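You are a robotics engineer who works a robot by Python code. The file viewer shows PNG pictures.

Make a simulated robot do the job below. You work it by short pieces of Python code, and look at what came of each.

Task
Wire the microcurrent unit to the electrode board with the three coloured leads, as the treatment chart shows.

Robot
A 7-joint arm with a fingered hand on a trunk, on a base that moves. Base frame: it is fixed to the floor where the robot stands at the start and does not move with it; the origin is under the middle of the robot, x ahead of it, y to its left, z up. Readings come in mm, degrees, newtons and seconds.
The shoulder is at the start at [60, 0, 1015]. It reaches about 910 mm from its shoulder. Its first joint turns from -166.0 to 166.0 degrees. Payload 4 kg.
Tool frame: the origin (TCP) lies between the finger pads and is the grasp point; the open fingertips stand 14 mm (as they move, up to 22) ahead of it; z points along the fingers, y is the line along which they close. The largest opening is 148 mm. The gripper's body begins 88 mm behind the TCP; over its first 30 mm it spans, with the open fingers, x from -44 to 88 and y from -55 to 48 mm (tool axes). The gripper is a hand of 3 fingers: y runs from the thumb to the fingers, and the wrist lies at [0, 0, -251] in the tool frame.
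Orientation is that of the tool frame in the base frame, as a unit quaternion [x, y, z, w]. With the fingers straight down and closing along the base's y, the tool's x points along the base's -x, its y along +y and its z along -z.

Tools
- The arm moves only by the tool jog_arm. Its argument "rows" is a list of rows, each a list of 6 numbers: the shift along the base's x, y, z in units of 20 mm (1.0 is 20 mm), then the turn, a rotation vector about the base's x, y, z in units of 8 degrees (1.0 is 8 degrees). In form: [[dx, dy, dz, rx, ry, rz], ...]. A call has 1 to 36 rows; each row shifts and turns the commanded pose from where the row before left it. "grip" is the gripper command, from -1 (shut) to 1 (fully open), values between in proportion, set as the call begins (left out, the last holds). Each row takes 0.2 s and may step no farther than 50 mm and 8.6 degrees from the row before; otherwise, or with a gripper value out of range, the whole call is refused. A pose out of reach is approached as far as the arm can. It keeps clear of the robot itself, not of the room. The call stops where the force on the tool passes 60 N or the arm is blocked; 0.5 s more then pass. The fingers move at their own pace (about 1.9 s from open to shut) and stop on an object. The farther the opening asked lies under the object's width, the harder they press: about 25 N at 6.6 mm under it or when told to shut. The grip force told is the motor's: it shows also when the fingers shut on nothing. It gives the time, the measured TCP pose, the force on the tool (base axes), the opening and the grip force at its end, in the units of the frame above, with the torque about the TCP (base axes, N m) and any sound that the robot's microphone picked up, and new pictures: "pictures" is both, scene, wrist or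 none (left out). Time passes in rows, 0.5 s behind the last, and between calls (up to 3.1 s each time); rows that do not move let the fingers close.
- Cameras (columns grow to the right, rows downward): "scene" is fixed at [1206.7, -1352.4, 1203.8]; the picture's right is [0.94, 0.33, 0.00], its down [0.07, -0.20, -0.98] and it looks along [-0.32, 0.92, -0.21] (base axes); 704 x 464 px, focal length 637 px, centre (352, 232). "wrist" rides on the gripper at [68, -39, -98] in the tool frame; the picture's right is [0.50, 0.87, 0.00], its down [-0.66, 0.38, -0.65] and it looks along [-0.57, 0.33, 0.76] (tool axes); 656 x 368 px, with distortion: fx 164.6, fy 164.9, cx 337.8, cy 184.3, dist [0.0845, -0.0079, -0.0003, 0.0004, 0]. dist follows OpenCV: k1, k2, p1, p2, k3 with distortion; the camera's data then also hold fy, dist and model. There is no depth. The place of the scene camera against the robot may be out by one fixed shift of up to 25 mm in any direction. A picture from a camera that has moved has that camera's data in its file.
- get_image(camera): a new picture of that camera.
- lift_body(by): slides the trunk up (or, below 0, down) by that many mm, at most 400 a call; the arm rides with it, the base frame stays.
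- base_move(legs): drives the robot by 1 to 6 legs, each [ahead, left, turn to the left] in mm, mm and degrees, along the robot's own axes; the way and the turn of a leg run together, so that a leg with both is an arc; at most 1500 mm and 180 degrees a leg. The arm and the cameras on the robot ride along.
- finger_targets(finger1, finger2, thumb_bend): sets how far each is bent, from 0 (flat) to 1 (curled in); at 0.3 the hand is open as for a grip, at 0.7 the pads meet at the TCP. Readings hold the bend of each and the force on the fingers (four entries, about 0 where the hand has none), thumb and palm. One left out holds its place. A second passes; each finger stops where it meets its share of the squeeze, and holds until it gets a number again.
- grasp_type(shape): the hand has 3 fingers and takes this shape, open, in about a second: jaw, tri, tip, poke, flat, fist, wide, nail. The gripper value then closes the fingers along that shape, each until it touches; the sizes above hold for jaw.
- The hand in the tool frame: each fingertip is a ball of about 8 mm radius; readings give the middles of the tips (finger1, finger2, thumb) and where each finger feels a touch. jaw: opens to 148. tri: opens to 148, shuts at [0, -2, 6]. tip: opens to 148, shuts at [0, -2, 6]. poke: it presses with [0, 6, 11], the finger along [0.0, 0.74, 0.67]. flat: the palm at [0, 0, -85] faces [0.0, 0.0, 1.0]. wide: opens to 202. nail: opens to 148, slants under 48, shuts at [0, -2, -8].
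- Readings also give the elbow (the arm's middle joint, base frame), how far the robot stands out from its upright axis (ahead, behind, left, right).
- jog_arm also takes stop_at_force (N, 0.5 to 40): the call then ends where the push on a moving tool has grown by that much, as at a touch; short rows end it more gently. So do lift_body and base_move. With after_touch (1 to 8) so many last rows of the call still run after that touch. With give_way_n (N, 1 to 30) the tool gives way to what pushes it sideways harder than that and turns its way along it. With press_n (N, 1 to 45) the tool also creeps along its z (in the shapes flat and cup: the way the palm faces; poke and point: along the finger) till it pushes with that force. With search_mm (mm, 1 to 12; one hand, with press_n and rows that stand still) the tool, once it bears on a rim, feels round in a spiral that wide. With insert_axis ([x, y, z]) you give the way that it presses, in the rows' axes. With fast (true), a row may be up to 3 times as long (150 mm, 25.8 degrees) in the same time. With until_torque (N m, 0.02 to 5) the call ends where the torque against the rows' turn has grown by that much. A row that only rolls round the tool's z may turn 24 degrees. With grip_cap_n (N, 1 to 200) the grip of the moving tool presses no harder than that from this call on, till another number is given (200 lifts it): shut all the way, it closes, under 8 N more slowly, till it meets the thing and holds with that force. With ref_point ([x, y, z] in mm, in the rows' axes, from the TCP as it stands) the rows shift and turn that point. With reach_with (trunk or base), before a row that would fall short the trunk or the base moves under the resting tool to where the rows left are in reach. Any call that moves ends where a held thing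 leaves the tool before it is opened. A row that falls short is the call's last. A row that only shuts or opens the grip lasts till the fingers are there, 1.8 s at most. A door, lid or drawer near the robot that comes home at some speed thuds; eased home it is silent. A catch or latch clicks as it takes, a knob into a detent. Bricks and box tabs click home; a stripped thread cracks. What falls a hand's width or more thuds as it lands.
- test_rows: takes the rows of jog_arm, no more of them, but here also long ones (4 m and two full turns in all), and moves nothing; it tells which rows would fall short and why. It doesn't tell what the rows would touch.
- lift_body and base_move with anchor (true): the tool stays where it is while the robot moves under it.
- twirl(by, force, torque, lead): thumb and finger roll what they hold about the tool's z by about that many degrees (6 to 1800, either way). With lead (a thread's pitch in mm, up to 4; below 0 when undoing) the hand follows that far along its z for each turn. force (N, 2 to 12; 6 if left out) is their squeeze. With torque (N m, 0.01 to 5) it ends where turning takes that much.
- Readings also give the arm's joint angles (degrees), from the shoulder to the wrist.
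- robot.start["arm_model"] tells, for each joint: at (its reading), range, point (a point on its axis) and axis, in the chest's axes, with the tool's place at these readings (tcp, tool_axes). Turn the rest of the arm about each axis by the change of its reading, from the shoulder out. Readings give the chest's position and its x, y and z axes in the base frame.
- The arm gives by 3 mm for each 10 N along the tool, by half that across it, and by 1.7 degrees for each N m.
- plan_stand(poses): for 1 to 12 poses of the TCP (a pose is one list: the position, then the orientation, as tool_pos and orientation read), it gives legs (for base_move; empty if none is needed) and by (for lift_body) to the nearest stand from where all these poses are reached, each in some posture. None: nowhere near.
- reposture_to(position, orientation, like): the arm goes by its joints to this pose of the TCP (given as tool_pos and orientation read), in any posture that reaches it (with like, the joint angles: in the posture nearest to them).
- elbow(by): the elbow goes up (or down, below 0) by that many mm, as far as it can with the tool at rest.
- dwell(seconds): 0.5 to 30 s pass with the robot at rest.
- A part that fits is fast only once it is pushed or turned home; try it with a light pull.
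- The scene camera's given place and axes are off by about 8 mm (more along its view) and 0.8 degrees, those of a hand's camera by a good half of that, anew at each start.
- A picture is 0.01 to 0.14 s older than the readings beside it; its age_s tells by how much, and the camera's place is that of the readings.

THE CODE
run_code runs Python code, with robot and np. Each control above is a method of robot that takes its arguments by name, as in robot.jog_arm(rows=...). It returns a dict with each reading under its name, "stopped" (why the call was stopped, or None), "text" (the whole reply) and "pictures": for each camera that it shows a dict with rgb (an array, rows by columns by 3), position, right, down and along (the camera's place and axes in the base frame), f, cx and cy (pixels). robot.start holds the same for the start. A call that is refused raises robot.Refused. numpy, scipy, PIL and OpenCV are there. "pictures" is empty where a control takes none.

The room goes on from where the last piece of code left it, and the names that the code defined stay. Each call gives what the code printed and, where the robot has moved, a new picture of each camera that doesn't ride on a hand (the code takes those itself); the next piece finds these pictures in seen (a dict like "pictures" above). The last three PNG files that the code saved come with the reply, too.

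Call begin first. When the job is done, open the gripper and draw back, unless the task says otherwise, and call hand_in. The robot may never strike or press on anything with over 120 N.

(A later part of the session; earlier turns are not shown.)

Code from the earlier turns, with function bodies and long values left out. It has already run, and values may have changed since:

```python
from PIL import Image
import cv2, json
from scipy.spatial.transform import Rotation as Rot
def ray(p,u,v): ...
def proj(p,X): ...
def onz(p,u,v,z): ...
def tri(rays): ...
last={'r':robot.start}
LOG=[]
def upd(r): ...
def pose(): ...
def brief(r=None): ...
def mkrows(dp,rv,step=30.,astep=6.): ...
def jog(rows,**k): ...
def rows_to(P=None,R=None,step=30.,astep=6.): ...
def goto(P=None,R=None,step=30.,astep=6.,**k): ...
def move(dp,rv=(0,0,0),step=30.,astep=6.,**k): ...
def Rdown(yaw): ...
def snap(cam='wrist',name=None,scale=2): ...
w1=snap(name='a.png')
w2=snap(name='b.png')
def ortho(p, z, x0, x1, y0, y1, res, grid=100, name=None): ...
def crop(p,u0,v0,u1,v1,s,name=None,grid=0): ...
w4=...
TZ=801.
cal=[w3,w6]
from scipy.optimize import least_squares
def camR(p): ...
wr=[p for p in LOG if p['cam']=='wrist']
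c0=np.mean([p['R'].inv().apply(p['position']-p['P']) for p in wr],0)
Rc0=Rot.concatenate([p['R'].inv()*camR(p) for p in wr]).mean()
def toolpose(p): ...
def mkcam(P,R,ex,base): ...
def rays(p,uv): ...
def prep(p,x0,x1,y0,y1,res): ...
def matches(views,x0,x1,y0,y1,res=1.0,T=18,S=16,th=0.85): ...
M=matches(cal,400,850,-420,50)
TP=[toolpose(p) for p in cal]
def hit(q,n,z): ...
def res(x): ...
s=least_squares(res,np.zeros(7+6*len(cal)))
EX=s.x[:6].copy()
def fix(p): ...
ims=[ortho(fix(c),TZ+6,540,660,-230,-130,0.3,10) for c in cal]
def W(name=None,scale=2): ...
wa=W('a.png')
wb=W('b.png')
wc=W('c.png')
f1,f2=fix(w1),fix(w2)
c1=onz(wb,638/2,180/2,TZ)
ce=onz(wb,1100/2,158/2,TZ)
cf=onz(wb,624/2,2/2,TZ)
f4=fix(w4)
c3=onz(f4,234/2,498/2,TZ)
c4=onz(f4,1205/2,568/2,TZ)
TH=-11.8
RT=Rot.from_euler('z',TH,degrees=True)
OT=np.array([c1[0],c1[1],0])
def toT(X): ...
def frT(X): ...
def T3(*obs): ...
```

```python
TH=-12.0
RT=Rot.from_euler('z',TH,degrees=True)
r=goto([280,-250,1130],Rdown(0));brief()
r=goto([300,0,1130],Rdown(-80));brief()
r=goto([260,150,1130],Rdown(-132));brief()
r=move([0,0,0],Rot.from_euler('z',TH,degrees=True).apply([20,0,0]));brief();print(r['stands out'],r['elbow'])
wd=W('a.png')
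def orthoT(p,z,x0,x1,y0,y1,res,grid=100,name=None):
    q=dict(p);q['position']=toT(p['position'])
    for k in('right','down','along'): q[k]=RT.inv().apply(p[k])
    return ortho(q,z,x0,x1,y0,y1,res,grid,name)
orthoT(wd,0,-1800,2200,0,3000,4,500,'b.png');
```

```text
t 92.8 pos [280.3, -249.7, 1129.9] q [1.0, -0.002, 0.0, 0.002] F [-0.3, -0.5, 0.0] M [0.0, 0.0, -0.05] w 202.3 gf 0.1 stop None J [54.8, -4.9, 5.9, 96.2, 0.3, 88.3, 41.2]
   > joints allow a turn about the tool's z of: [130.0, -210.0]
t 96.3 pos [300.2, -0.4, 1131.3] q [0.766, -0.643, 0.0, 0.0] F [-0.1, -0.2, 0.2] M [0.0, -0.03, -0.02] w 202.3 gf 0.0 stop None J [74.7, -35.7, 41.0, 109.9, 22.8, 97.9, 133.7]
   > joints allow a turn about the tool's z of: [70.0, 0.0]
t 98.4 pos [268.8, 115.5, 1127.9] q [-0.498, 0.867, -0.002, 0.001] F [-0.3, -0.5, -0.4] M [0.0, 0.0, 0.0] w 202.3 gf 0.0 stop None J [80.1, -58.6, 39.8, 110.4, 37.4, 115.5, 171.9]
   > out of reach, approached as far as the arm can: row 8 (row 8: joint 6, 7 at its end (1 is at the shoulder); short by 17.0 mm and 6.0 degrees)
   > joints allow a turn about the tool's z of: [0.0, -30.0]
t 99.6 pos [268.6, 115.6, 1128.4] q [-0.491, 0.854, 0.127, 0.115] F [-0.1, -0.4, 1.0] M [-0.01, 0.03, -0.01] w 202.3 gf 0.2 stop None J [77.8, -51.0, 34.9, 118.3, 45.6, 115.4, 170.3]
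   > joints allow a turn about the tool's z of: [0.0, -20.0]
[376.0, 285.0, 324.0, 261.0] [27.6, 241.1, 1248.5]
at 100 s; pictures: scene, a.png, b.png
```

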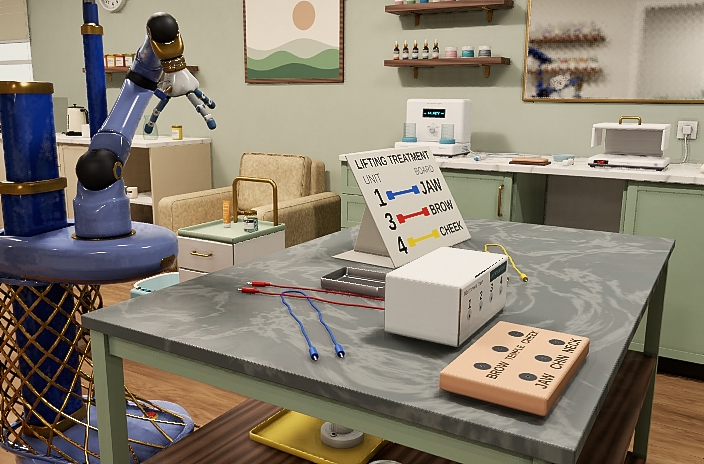

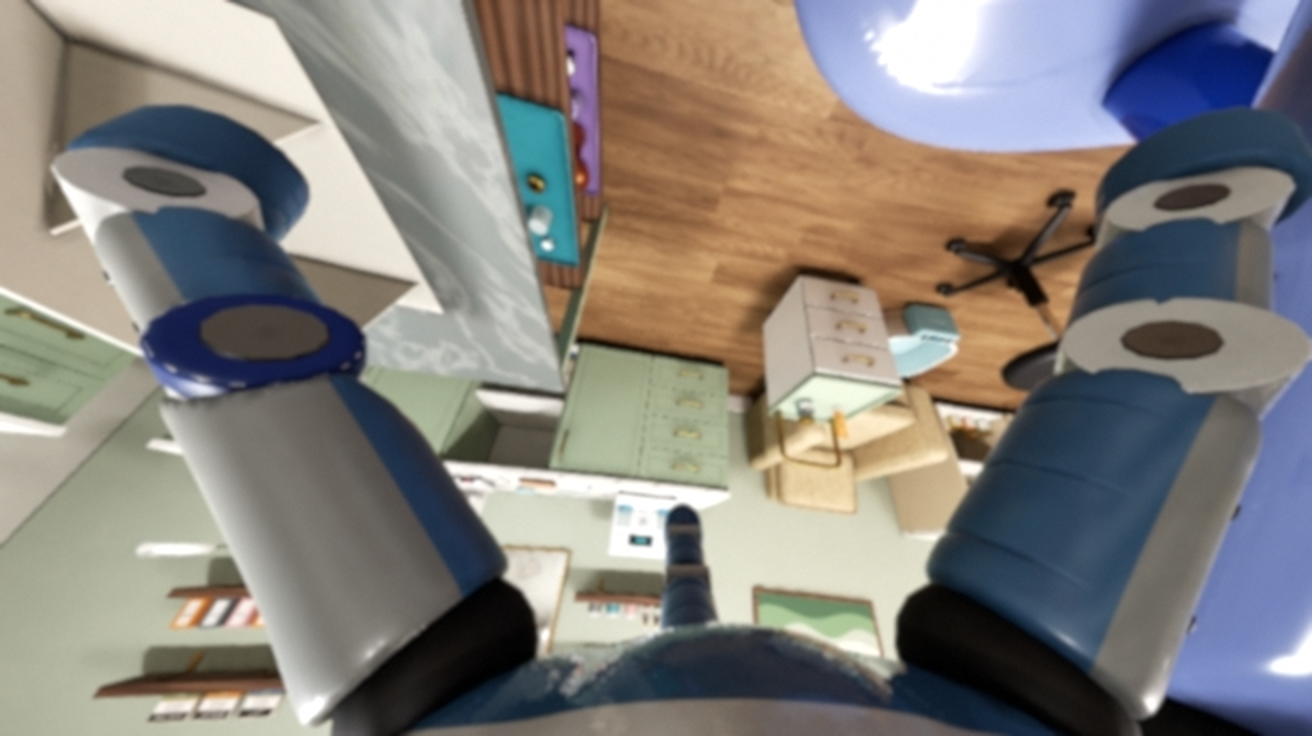

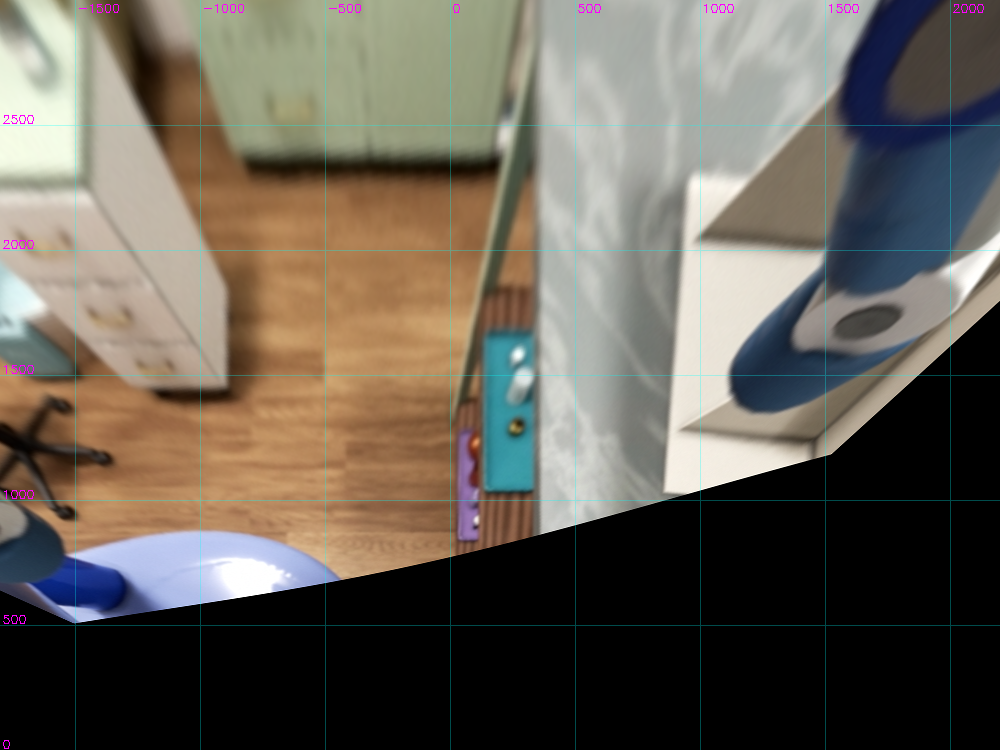

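```python
def bpose():
    r=last['r'];c=np.array(r['chest position']);ax=np.array(r['chest axes'])[0]
    return toT([c[0],c[1],0])[:2],(np.degrees(np.arctan2(ax[1],ax[0]))-TH)
def base_shift(e1,e2,**k):
    p,h=bpose();d=Rot.from_euler('z',-h,degrees=True).apply([e1-p[0],e2-p[1],0])
    n=int(np.ceil(np.linalg.norm(d)/1400))
    r=upd(robot.base_move(legs=[[float(d[0]/n),float(d[1]/n),0]]*n,**k));print('base',bpose(),r['stopped'],r['stands out']);return r
def base_turn(h1,**k):
    p,h=bpose();d=(h1-h+180)%360-180
    r=upd(robot.base_move(legs=[[0,0,float(d)]],**k));print('base',bpose(),r['stopped'],r['stands out']);return r
def RTd(yawT): return Rdown(yawT+TH)
r=move([0,0,0],RT.apply([-20,0,0]))
r=goto([300,0,1130],Rdown(-80));r=goto([280,-150,1130],Rdown(0));r=goto([260,-150,1130],Rdown(90));r=goto([260,-150,1130],Rdown(150));brief()
base_turn(0)
base_shift(-450,1800);brief()
we=W('a.png')
orthoT(we,0,-500,3000,0,3000,4,500,'b.png');
```

```text
t 111.6 pos [261.3, -149.2, 1130.3] q [0.259, 0.966, -0.001, 0.001] F [0.2, -0.3, -0.9] M [-0.05, -0.02, -0.03] w 202.3 gf 0.0 stop None J [28.6, -18.8, -5.8, 108.8, -1.9, 89.8, -93.9]
   > joints allow a turn about the tool's z of: [330.0, -140.0]
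base (array([-444.96,  343.85]), np.float64(-0.2460290129009337)) None [382.0, 306.0, 318.0, 294.0]
base (array([-456.16, 1802.39]), np.float64(0.48107459129990815)) None [383.0, 304.0, 318.0, 297.0]
t 122.2 pos [517.5, 1229.9, 1131.3] q [0.357, 0.934, -0.002, 0.001] F [0.0, 0.1, -0.5] M [0.03, 0.0, 0.0] w 202.3 gf 0.1 stop None J [28.6, -18.9, -5.7, 108.8, -1.9, 89.8, -93.7]
at 122 s; pictures: scene, a.png, b.png
```

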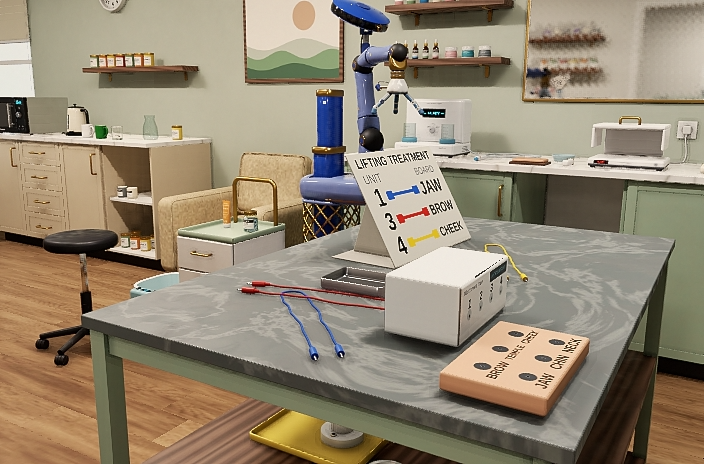

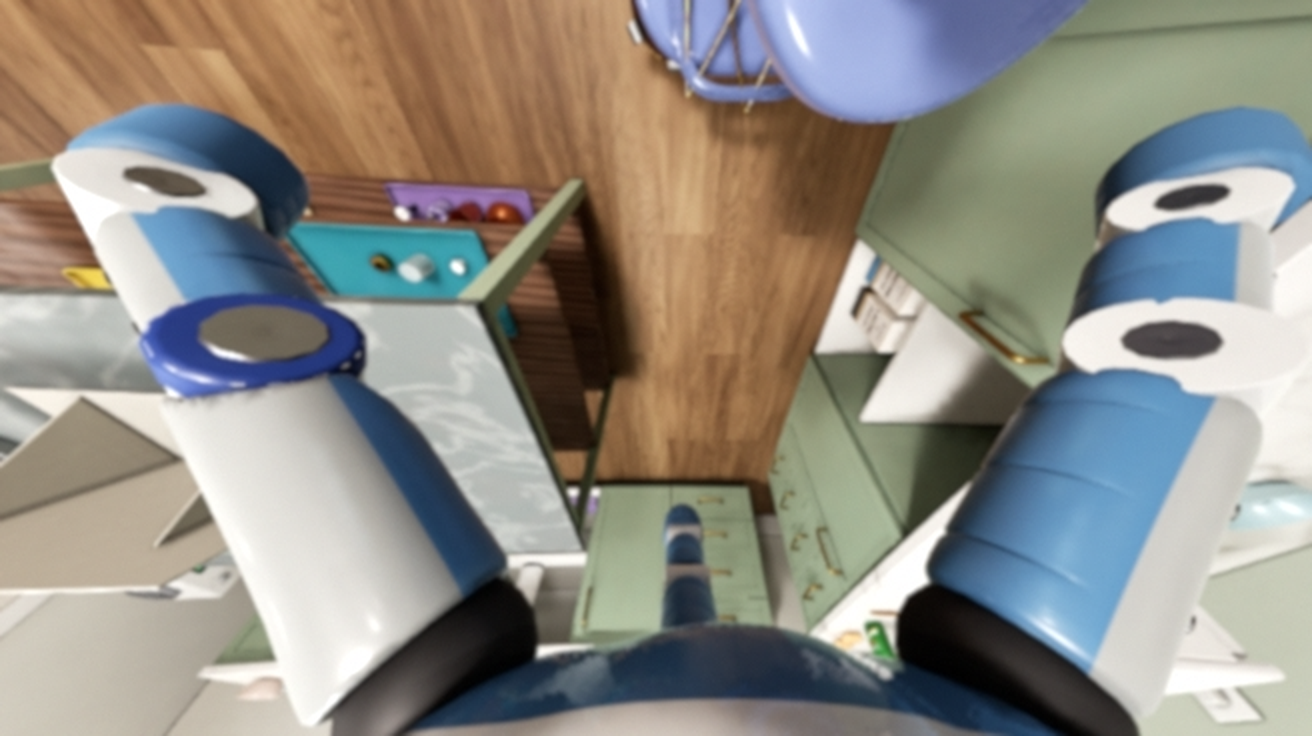

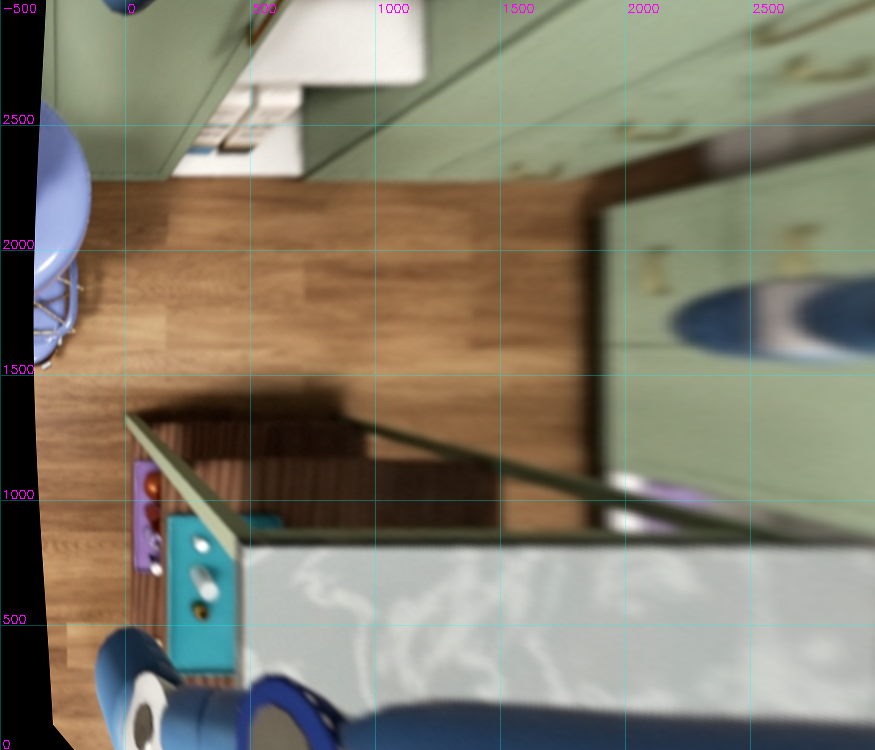

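```python
base_shift(1320,1790)
base_turn(-90);brief()
wf=W('a.png')
orthoT(wf,0,0,2800,-1500,2000,4,500,'b.png');
```

```text
base (array([1315.36, 1777.36]), np.float64(-0.05834018811836117)) None [382.0, 304.0, 319.0, 297.0]
base (array([1315.48, 1777.29]), np.float64(-89.47848203541379)) None [382.0, 347.0, 324.0, 310.0]
t 138.2 pos [1821.3, 810.0, 1130.7] q [0.913, 0.408, -0.002, 0.001] F [-0.1, -0.1, 0.1] M [-0.02, -0.01, 0.01] w 202.3 gf 0.1 stop None J [28.6, -18.9, -5.8, 108.8, -1.9, 89.8, -93.7]
at 138 s; pictures: scene, a.png, b.png
```

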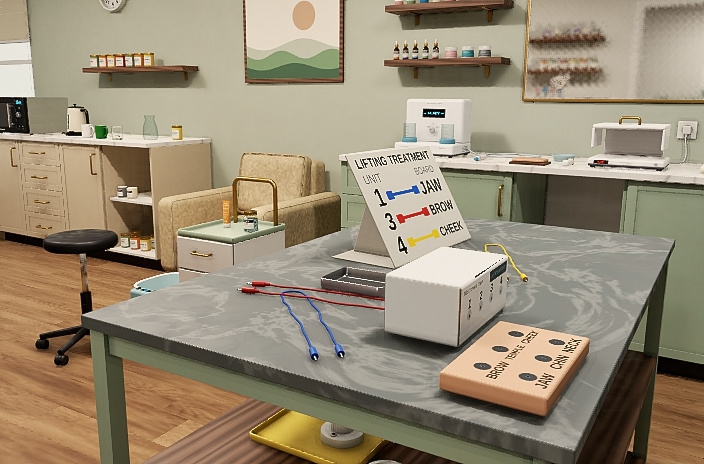

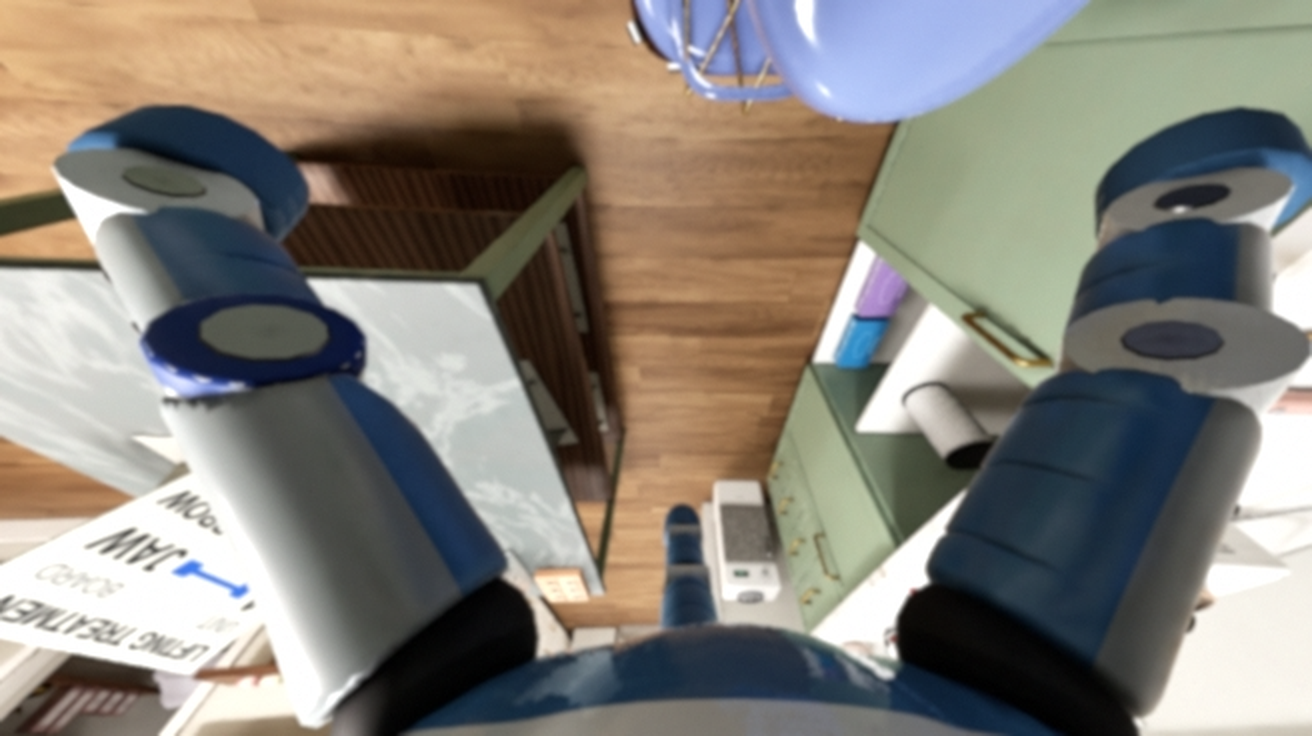

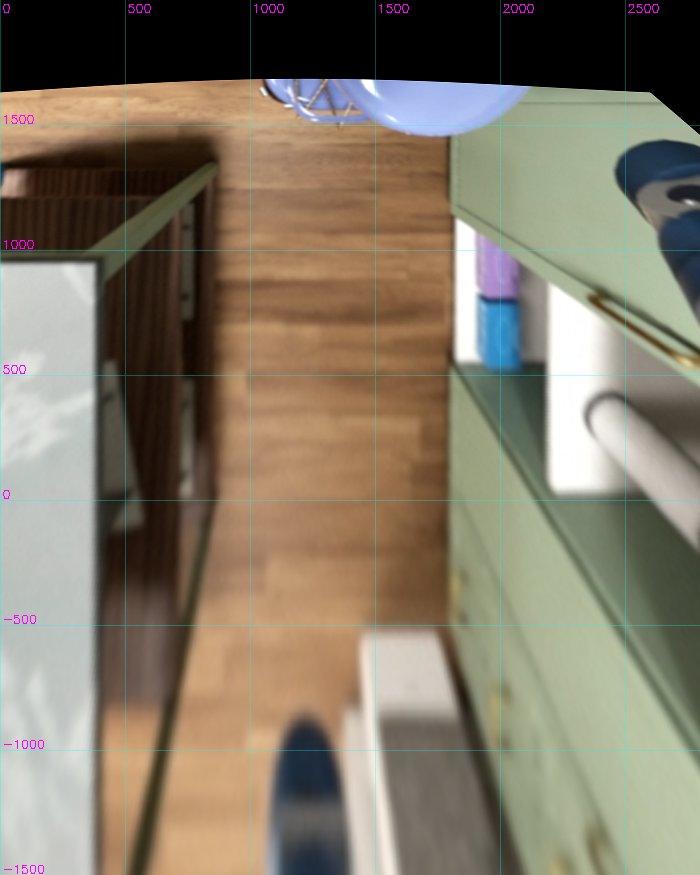

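```python
base_turn(180)
base_shift(1300,330);brief()
def gT(P=None,R=None,**k):
    return goto(None if P is None else frT(P),R,**k)
rows=rows_to(frT([850,300,1020]),RTd(-30))
print(robot.test_rows(rows=rows)['text'])
r=jog(rows);brief()
wg=W('a.png')
orthoT(wg,TZ,100,950,-50,1100,1.2,100,'b.png');
```

```text
base (array([1315.5 , 1777.19]), np.float64(180.0304912078657)) None [382.0, 308.0, 318.0, 320.0]
base (array([1311.31,  350.13]), np.float64(180.4866886446872)) None [382.0, 311.0, 318.0, 285.0]
t 151.9 pos [1494.1, -159.5, 1131.7] q [0.934, -0.357, -0.002, 0.0] F [-0.1, 0.5, 0.2] M [-0.02, -0.01, 0.02] w 202.3 gf 0.1 stop None J [28.6, -18.9, -5.7, 108.8, -1.9, 89.8, -93.7]
every row is in reach
fingertips at the last pose, as now bent (base frame): [[1292.0, -418.0, 1031.0], [1149.0, -290.0, 1031.0], [1330.0, -232.0, 1033.0]]
t 154.6 pos [1259.4, -315.0, 1016.3] q [0.934, -0.357, 0.0, -0.002] F [-0.2, -0.6, -0.7] M [0.01, 0.01, -0.02] w 202.3 gf 0.1 stop None J [10.7, 9.2, 19.9, 101.0, -3.5, 70.4, -49.6]
   > joints allow a turn about the tool's z of: [220.0, -170.0]
at 155 s; pictures: scene, a.png, b.png
```

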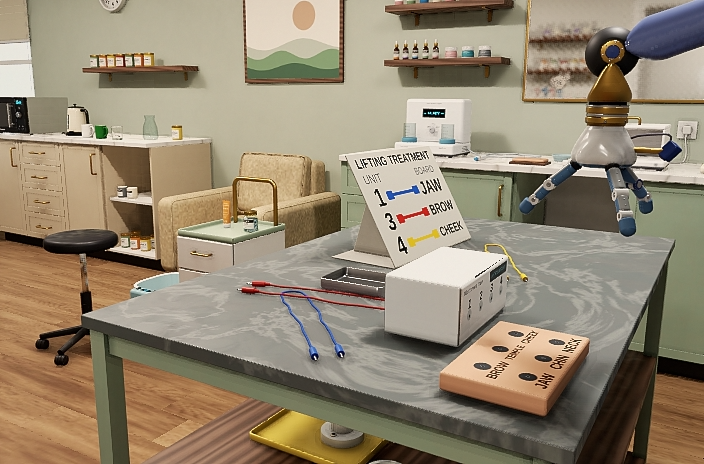

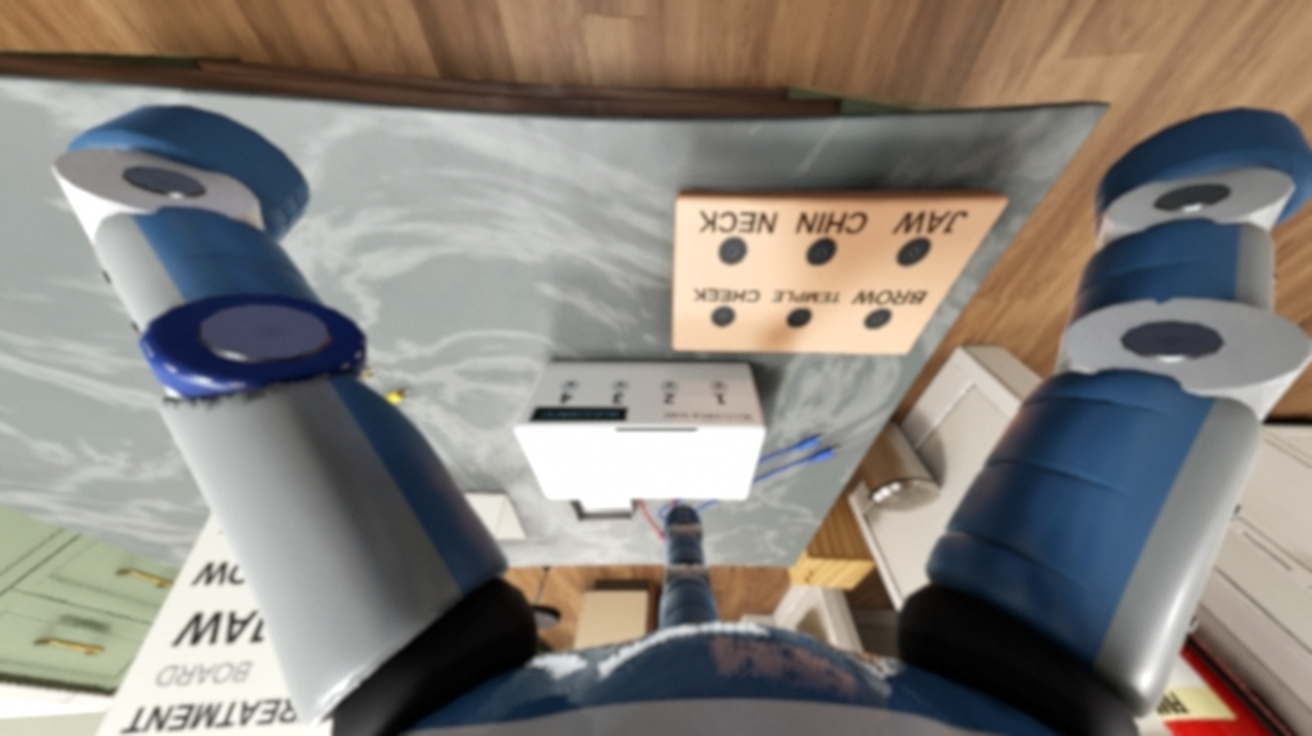

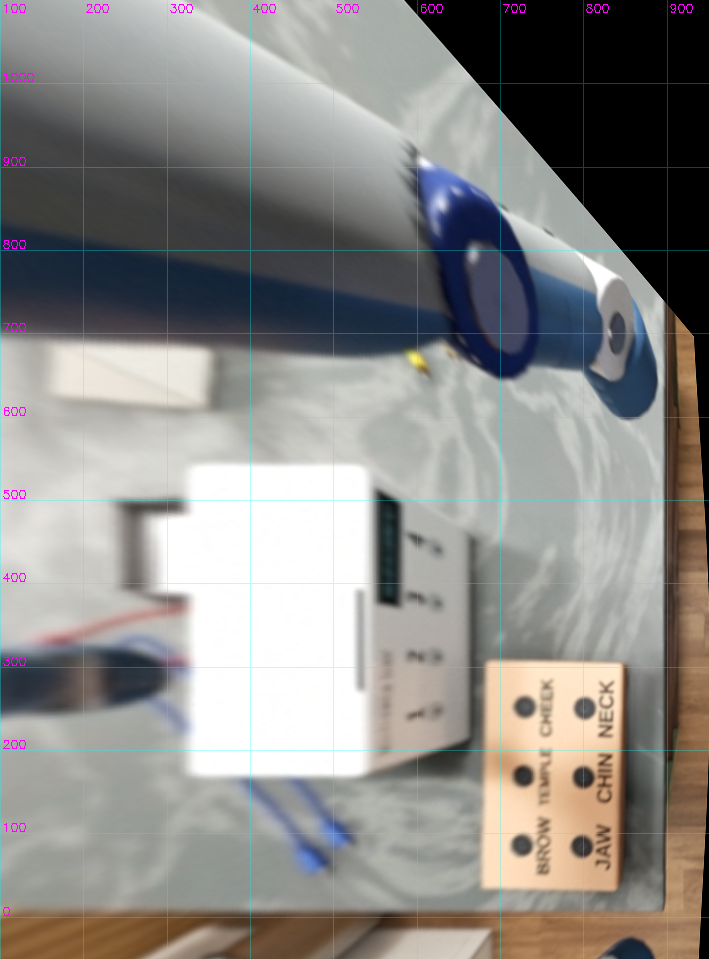

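```python
def camT(p):
    q=dict(p);q['position']=toT(p['position'])
    for k in('right','down','along'): q[k]=RT.inv().apply(p[k])
    if 'P' in p: q['P']=toT(p['P']);q['R']=RT.inv()*p['R']
    return q
def WT(name=None,scale=2): return camT(W(name,scale))
def ST(): return camT(snap('scene'))
def poseT():
    P,R=pose();return toT(P),RT.inv()*R
def gT(P=None,R=None,**k):
    r=goto(None if P is None else frT(P),None if R is None else RT*R,**k);chk(r);return r
def mT(dp,rv=(0,0,0),**k):
    r=move(RT.apply(dp),RT.apply(rv),**k);chk(r);return r
def chk(r):
    for l in r['text'].split('\n'):
        if l.startswith(('out of reach','stopped','sound','heard')): print('   !',l)
def st():
    r=last['r'];P,R=poseT()
    print('P',P,'z',R.apply([0,0,1]),'F',RT.inv().apply(r.get('mean force',r['contact_force'])),'w',r['grip_width'],'gf',r['grip_force'],'J',r['joint angles'])
    std=('time','tool_pos','orientation','contact_force','moment','grip_width','grip_force','shape','bend','finger forces','fingertips','joint angles','elbow','trunk travel','robot x','stands out','chest ','mean force','joints allow')
    for l in r['text'].split('\n'):
        if not l.startswith(std): print('   >',l)
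def Ry(a): return Rot.from_euler('y',a,degrees=True)
def Rx(a): return Rot.from_euler('x',a,degrees=True)
def Rz(a): return Rot.from_euler('z',a,degrees=True)
V=[]
for P,R in [([830,330,930],Rdown(-30)),([820,400,900],Rdown(-30)),([820,250,900],Rdown(-30)),([790,170,890],Rdown(-30)),([760,100,890],Rdown(-30))]:
    gT(P,R);upd(robot.dwell(seconds=0.5));V.append(WT())
st()
Image.fromarray(np.vstack([np.hstack([V[0]['rgb'],V[1]['rgb']]),np.hstack([V[2]['rgb'],V[3]['rgb']]),np.hstack([V[4]['rgb'],V[4]['rgb']*0])])).save('a.png')
crop(V[1],230,150,450,270,6,'b.png',10);crop(V[4],230,80,450,220,6,'c.png',10);
```

```text
P [762.27  98.79 890.7 ] z [-0. -0. -1.] F [ 0.22 -0.5   0.11] w 202.3 gf 0.2 J [-15.3, 40.7, 18.2, 76.7, -12.9, 64.4, -24.7]
at 163 s; pictures: scene, a.png, b.png, c.png
```

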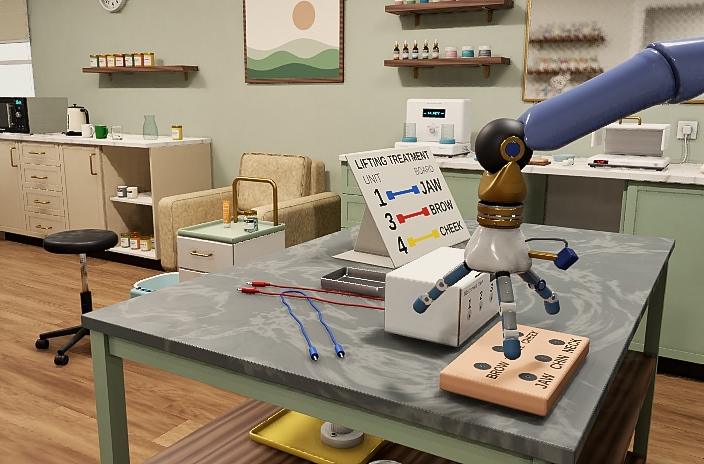

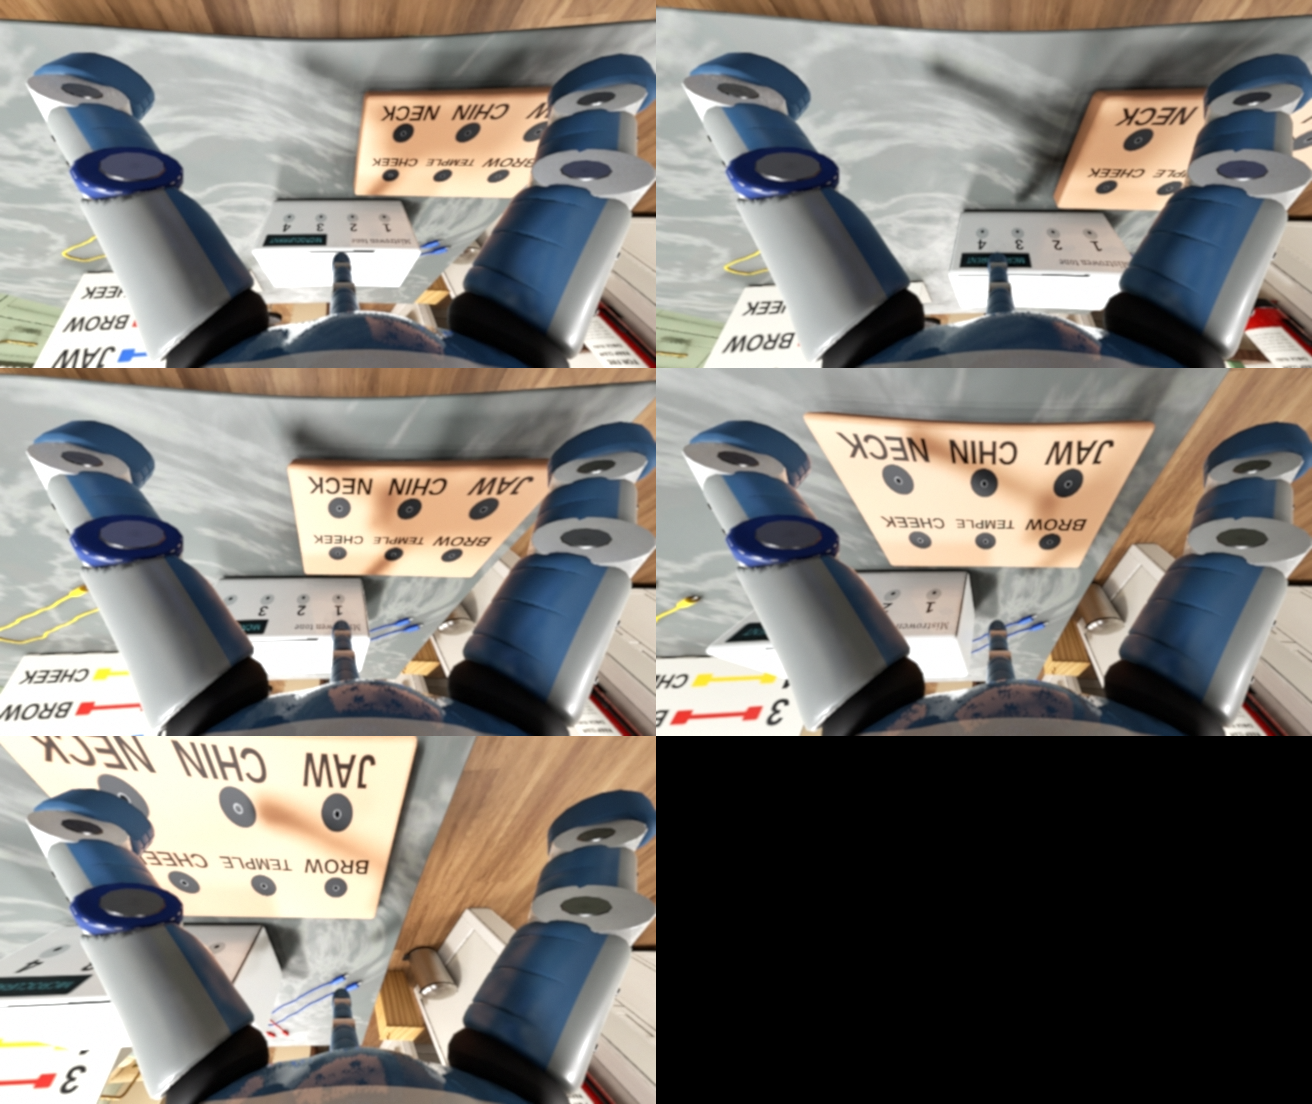

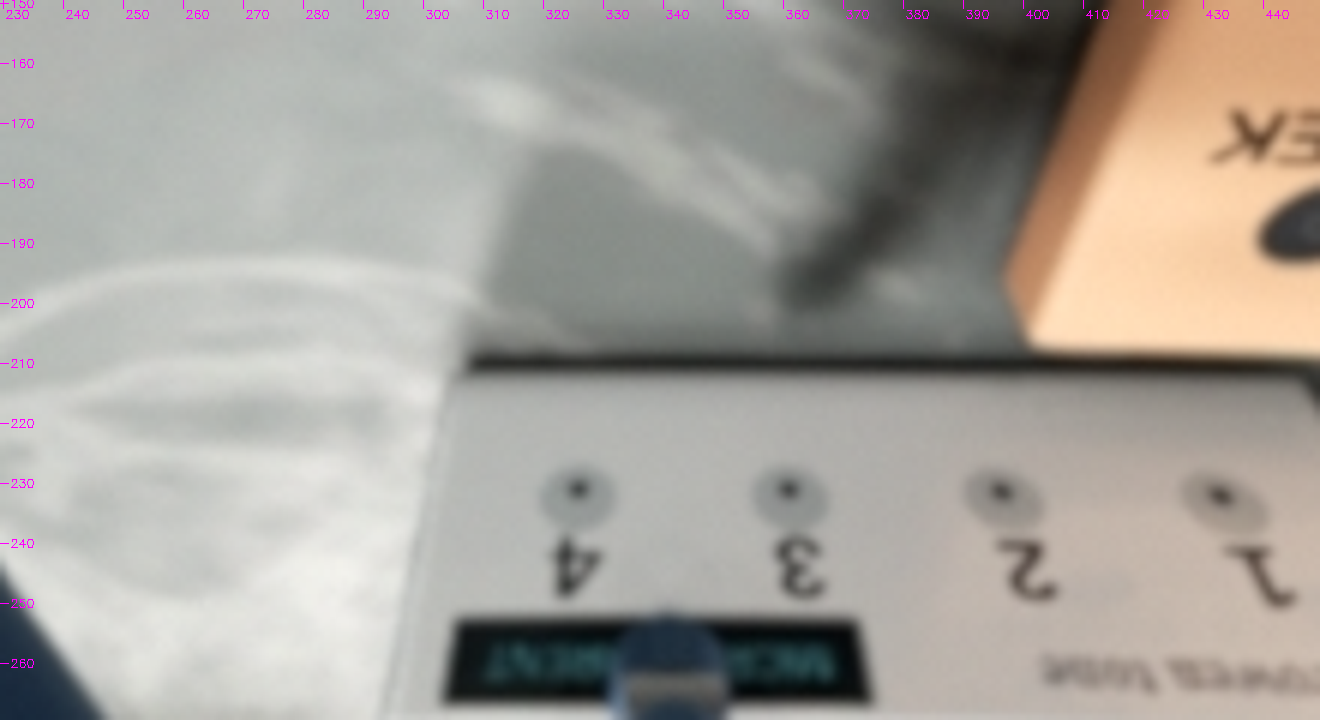

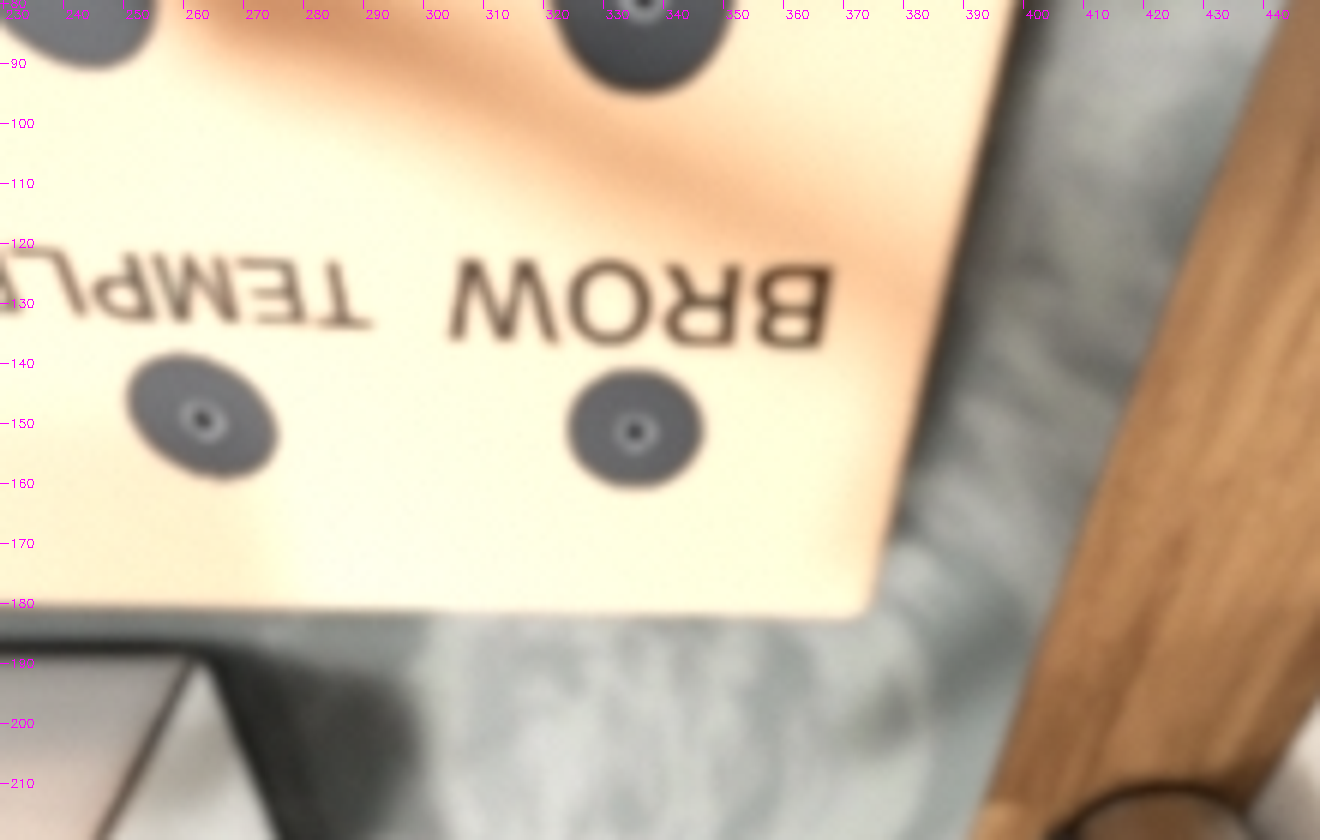

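```python
from scipy import ndimage as ndi
def dark(p,u,v,rad=3):
    g=p['rgb'].astype(float).mean(2);l=ndi.gaussian_laplace(g,1.3)
    u,v=int(round(u)),int(round(v));w=l[v-rad:v+rad+1,u-rad:u+rad+1];b,a=np.unravel_index(w.argmax(),w.shape);a+=u-rad;b+=v-rad
    du=(l[b,a+1]-l[b,a-1])/2/(2*l[b,a]-l[b,a+1]-l[b,a-1]);dv=(l[b+1,a]-l[b-1,a])/2/(2*l[b,a]-l[b+1,a]-l[b-1,a])
    return a+du,b+dv
def tri_dark(obs): return tri([ray(p,*dark(p,u,v)) for p,u,v in obs])
U={}
U[1]=tri_dark([(V[0],384,217),(V[1],433,232),(V[2],339,597-368),(V[3],933-656,592-368)])
U[2]=tri_dark([(V[0],353,216),(V[1],396,231),(V[2],303,597-368),(V[3],893-656,592-368)])
U[3]=tri_dark([(V[0],321,216),(V[1],361,231),(V[2],267,597-368)])
U[4]=tri_dark([(V[0],289,216),(V[1],326,231),(V[2],231,597-368)])
B={}
B['BROW']=tri_dark([(V[4],335,151),(V[3],1049-656,541-368),(V[2],451,555-368)])
B['TEMPLE']=tri_dark([(V[4],263,149),(V[3],985-656,540-368),(V[2],393,554-368)])
B['CHEEK']=tri_dark([(V[4],184,882-736),(V[3],920-656,540-368),(V[2],337,553-368)])
B['JAW']=tri_dark([(V[4],337,815-736),(V[3],1067-656,484-368),(V[2],484,509-368)])
B['NECK']=tri_dark([(V[3],898-656,481-368),(V[2],339,509-368),(V[0],403,133)])
for k,v in {**U,**B}.items(): print(k,v[0],np.round(v[1],1))
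def TT(*obs):
    X,e=tri([ray(p,u,v) for p,u,v in obs]);return X,np.round(e,1)
print('unit top corners',TT((V[0],252,249),(V[1],943-656,272),(V[3],707-656,651-368)),TT((V[0],417,250),(V[2],370,637-368),(V[3],968-656,640-368)))
print('unit bottom',TT((V[0],277,200),(V[1],307,212),(V[2],222,579-368)),TT((V[0],401,201),(V[2],361,579-368),(V[4],262,189)))
print('board',TT((V[0],356,194),(V[1],401,207),(V[2],305,573-368)),TT((V[4],374,182),(V[2],472,577-368),(V[3],1078-656,567-368)),TT((V[3],1153-656,424-368),(camT(fix(LOG[wg['id']])) ,1008/2,198/2)))
```

```text
1 [668.81 256.54 847.63] [0.6 0.6 0.1 1. ]
2 [669.09 311.62 847.75] [0.6 0.5 0.  1. ]
3 [669.14 366.53 848.29] [0.2 0.1 0.2]
4 [669.04 421.41 848.19] [0.2 0.1 0.2]
BROW [747.74 108.09 837.66] [2.2 0.9 2.1]
TEMPLE [751.25 176.18 838.57] [2.7 7.6 5.9]
CHEEK [736.38 271.56 847.74] [24.7 34.2 22.2]
JAW [810.54 105.78 831.33] [0.9 0.2 1.1]
NECK [812.83 258.3  825.99] [1.  3.1 3.6]
unit top corners (array([660.02, 468.  , 903.02]), array([3. , 2.1, 1.7])) (array([636.17, 207.43, 893.46]), array([2.7, 1.5, 3.1]))
unit bottom (array([664.  , 456.48, 805.88]), array([1.4, 0.9, 0.6])) (array([667.39, 215.57, 809.01]), array([1.3, 0.8, 2.1]))
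board (array([703.85, 306.72, 828.9 ]), array([1.1, 0.6, 0.6])) (array([701.32,  59.09, 830.04]), array([0.8, 1. , 0.8])) (array([849.4 ,  64.02, 837.19]), array([0.3, 0.3]))
at 163 s; pictures: none, as the robot has not moved
```

```python
ims=[ortho(p,831,690,860,50,320,0.6,20) for p in (V[0],V[2],V[3],V[4])]
Image.fromarray(np.hstack(ims)).resize((1704,675)).save('a.png')
gT([800,300,980],Rdown(-30));gT([760,560,960],Rdown(-30))
Y0=WT('b.png')
upd(robot.grasp_type(shape='jaw'))
for b in (0.5,0.55,0.6,0.63,0.66,0.7,0.73,0.76,0.8,0.85,0.9,1.0):
    r=upd(robot.finger_targets(finger1=b,finger2=0.5,thumb_bend=0.5));t=np.array(r['fingertips'][0]);print(b,r['bend'],t,round(float(t[:2]@[0.866,0.5]),1),r['finger forces'])
WT('c.png');st()
```

```text
0.5 [0.47, 0.47, 0.43] [43.9 24.7  8.3] 50.4 [0.0, 0.0, 0.0, 0.0, 0.0, 0.0]
0.55 [0.55, 0.5, 0.5] [30.6 17.7  5.9] 35.3 [0.0, 0.1, 0.0, 0.0, 0.1, 0.0]
0.6 [0.6, 0.5, 0.5] [23.7 12.9  5.7] 27.0 [0.1, 0.1, 0.1, 0.0, 0.0, 0.0]
0.63 [0.63, 0.5, 0.5] [17.6 10.5  6. ] 20.5 [0.1, 0.0, 0.0, 0.0, 0.0, 0.0]
0.66 [0.66, 0.5, 0.5] [13.9  8.3  5.8] 16.2 [0.1, 0.0, 0.1, 0.0, 0.0, 0.0]
0.7 [0.7, 0.5, 0.5] [6.8 4.8 6.2] 8.3 [0.0, 0.0, 0.0, 0.0, 0.1, 0.0]
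0.73 [0.73, 0.5, 0.5] [2.5 1.6 1.6] 3.0 [0.0, 0.1, 0.1, 0.0, 0.0, 0.0]
0.76 [0.76, 0.5, 0.5] [-2.3 -0.9 -1.7] -2.4 [0.2, 0.0, 0.0, 0.1, 0.0, 0.0]
0.8 [0.8, 0.5, 0.5] [-7.2 -3.7 -9.5] -8.1 [0.0, 0.0, 0.1, 0.0, 0.1, 0.0]
0.85 [0.85, 0.5, 0.4] [-11.9  -7.4 -16.9] -14.0 [0.1, 0.1, 0.1, 0.0, 0.0, 0.1]
0.9 [0.9, 0.5, 0.41] [-16.4  -9.6 -26.2] -19.0 [0.1, 0.0, 0.0, 0.0, 0.0, 0.0]
1.0 [0.99, 0.5, 0.42] [-18.  -10.1 -42.7] -20.6 [0.0, 0.1, 0.0, 0.1, 0.1, 0.0]
P [759.44 557.94 960.1 ] z [ 0.01  0.01 -1.  ] F [0.25 0.27 0.04] w 35.2 gf 0.0 J [30.7, 33.7, 11.9, 74.7, -7.3, 72.5, -77.8]
at 179 s; pictures: scene, a.png, b.png, c.png
```

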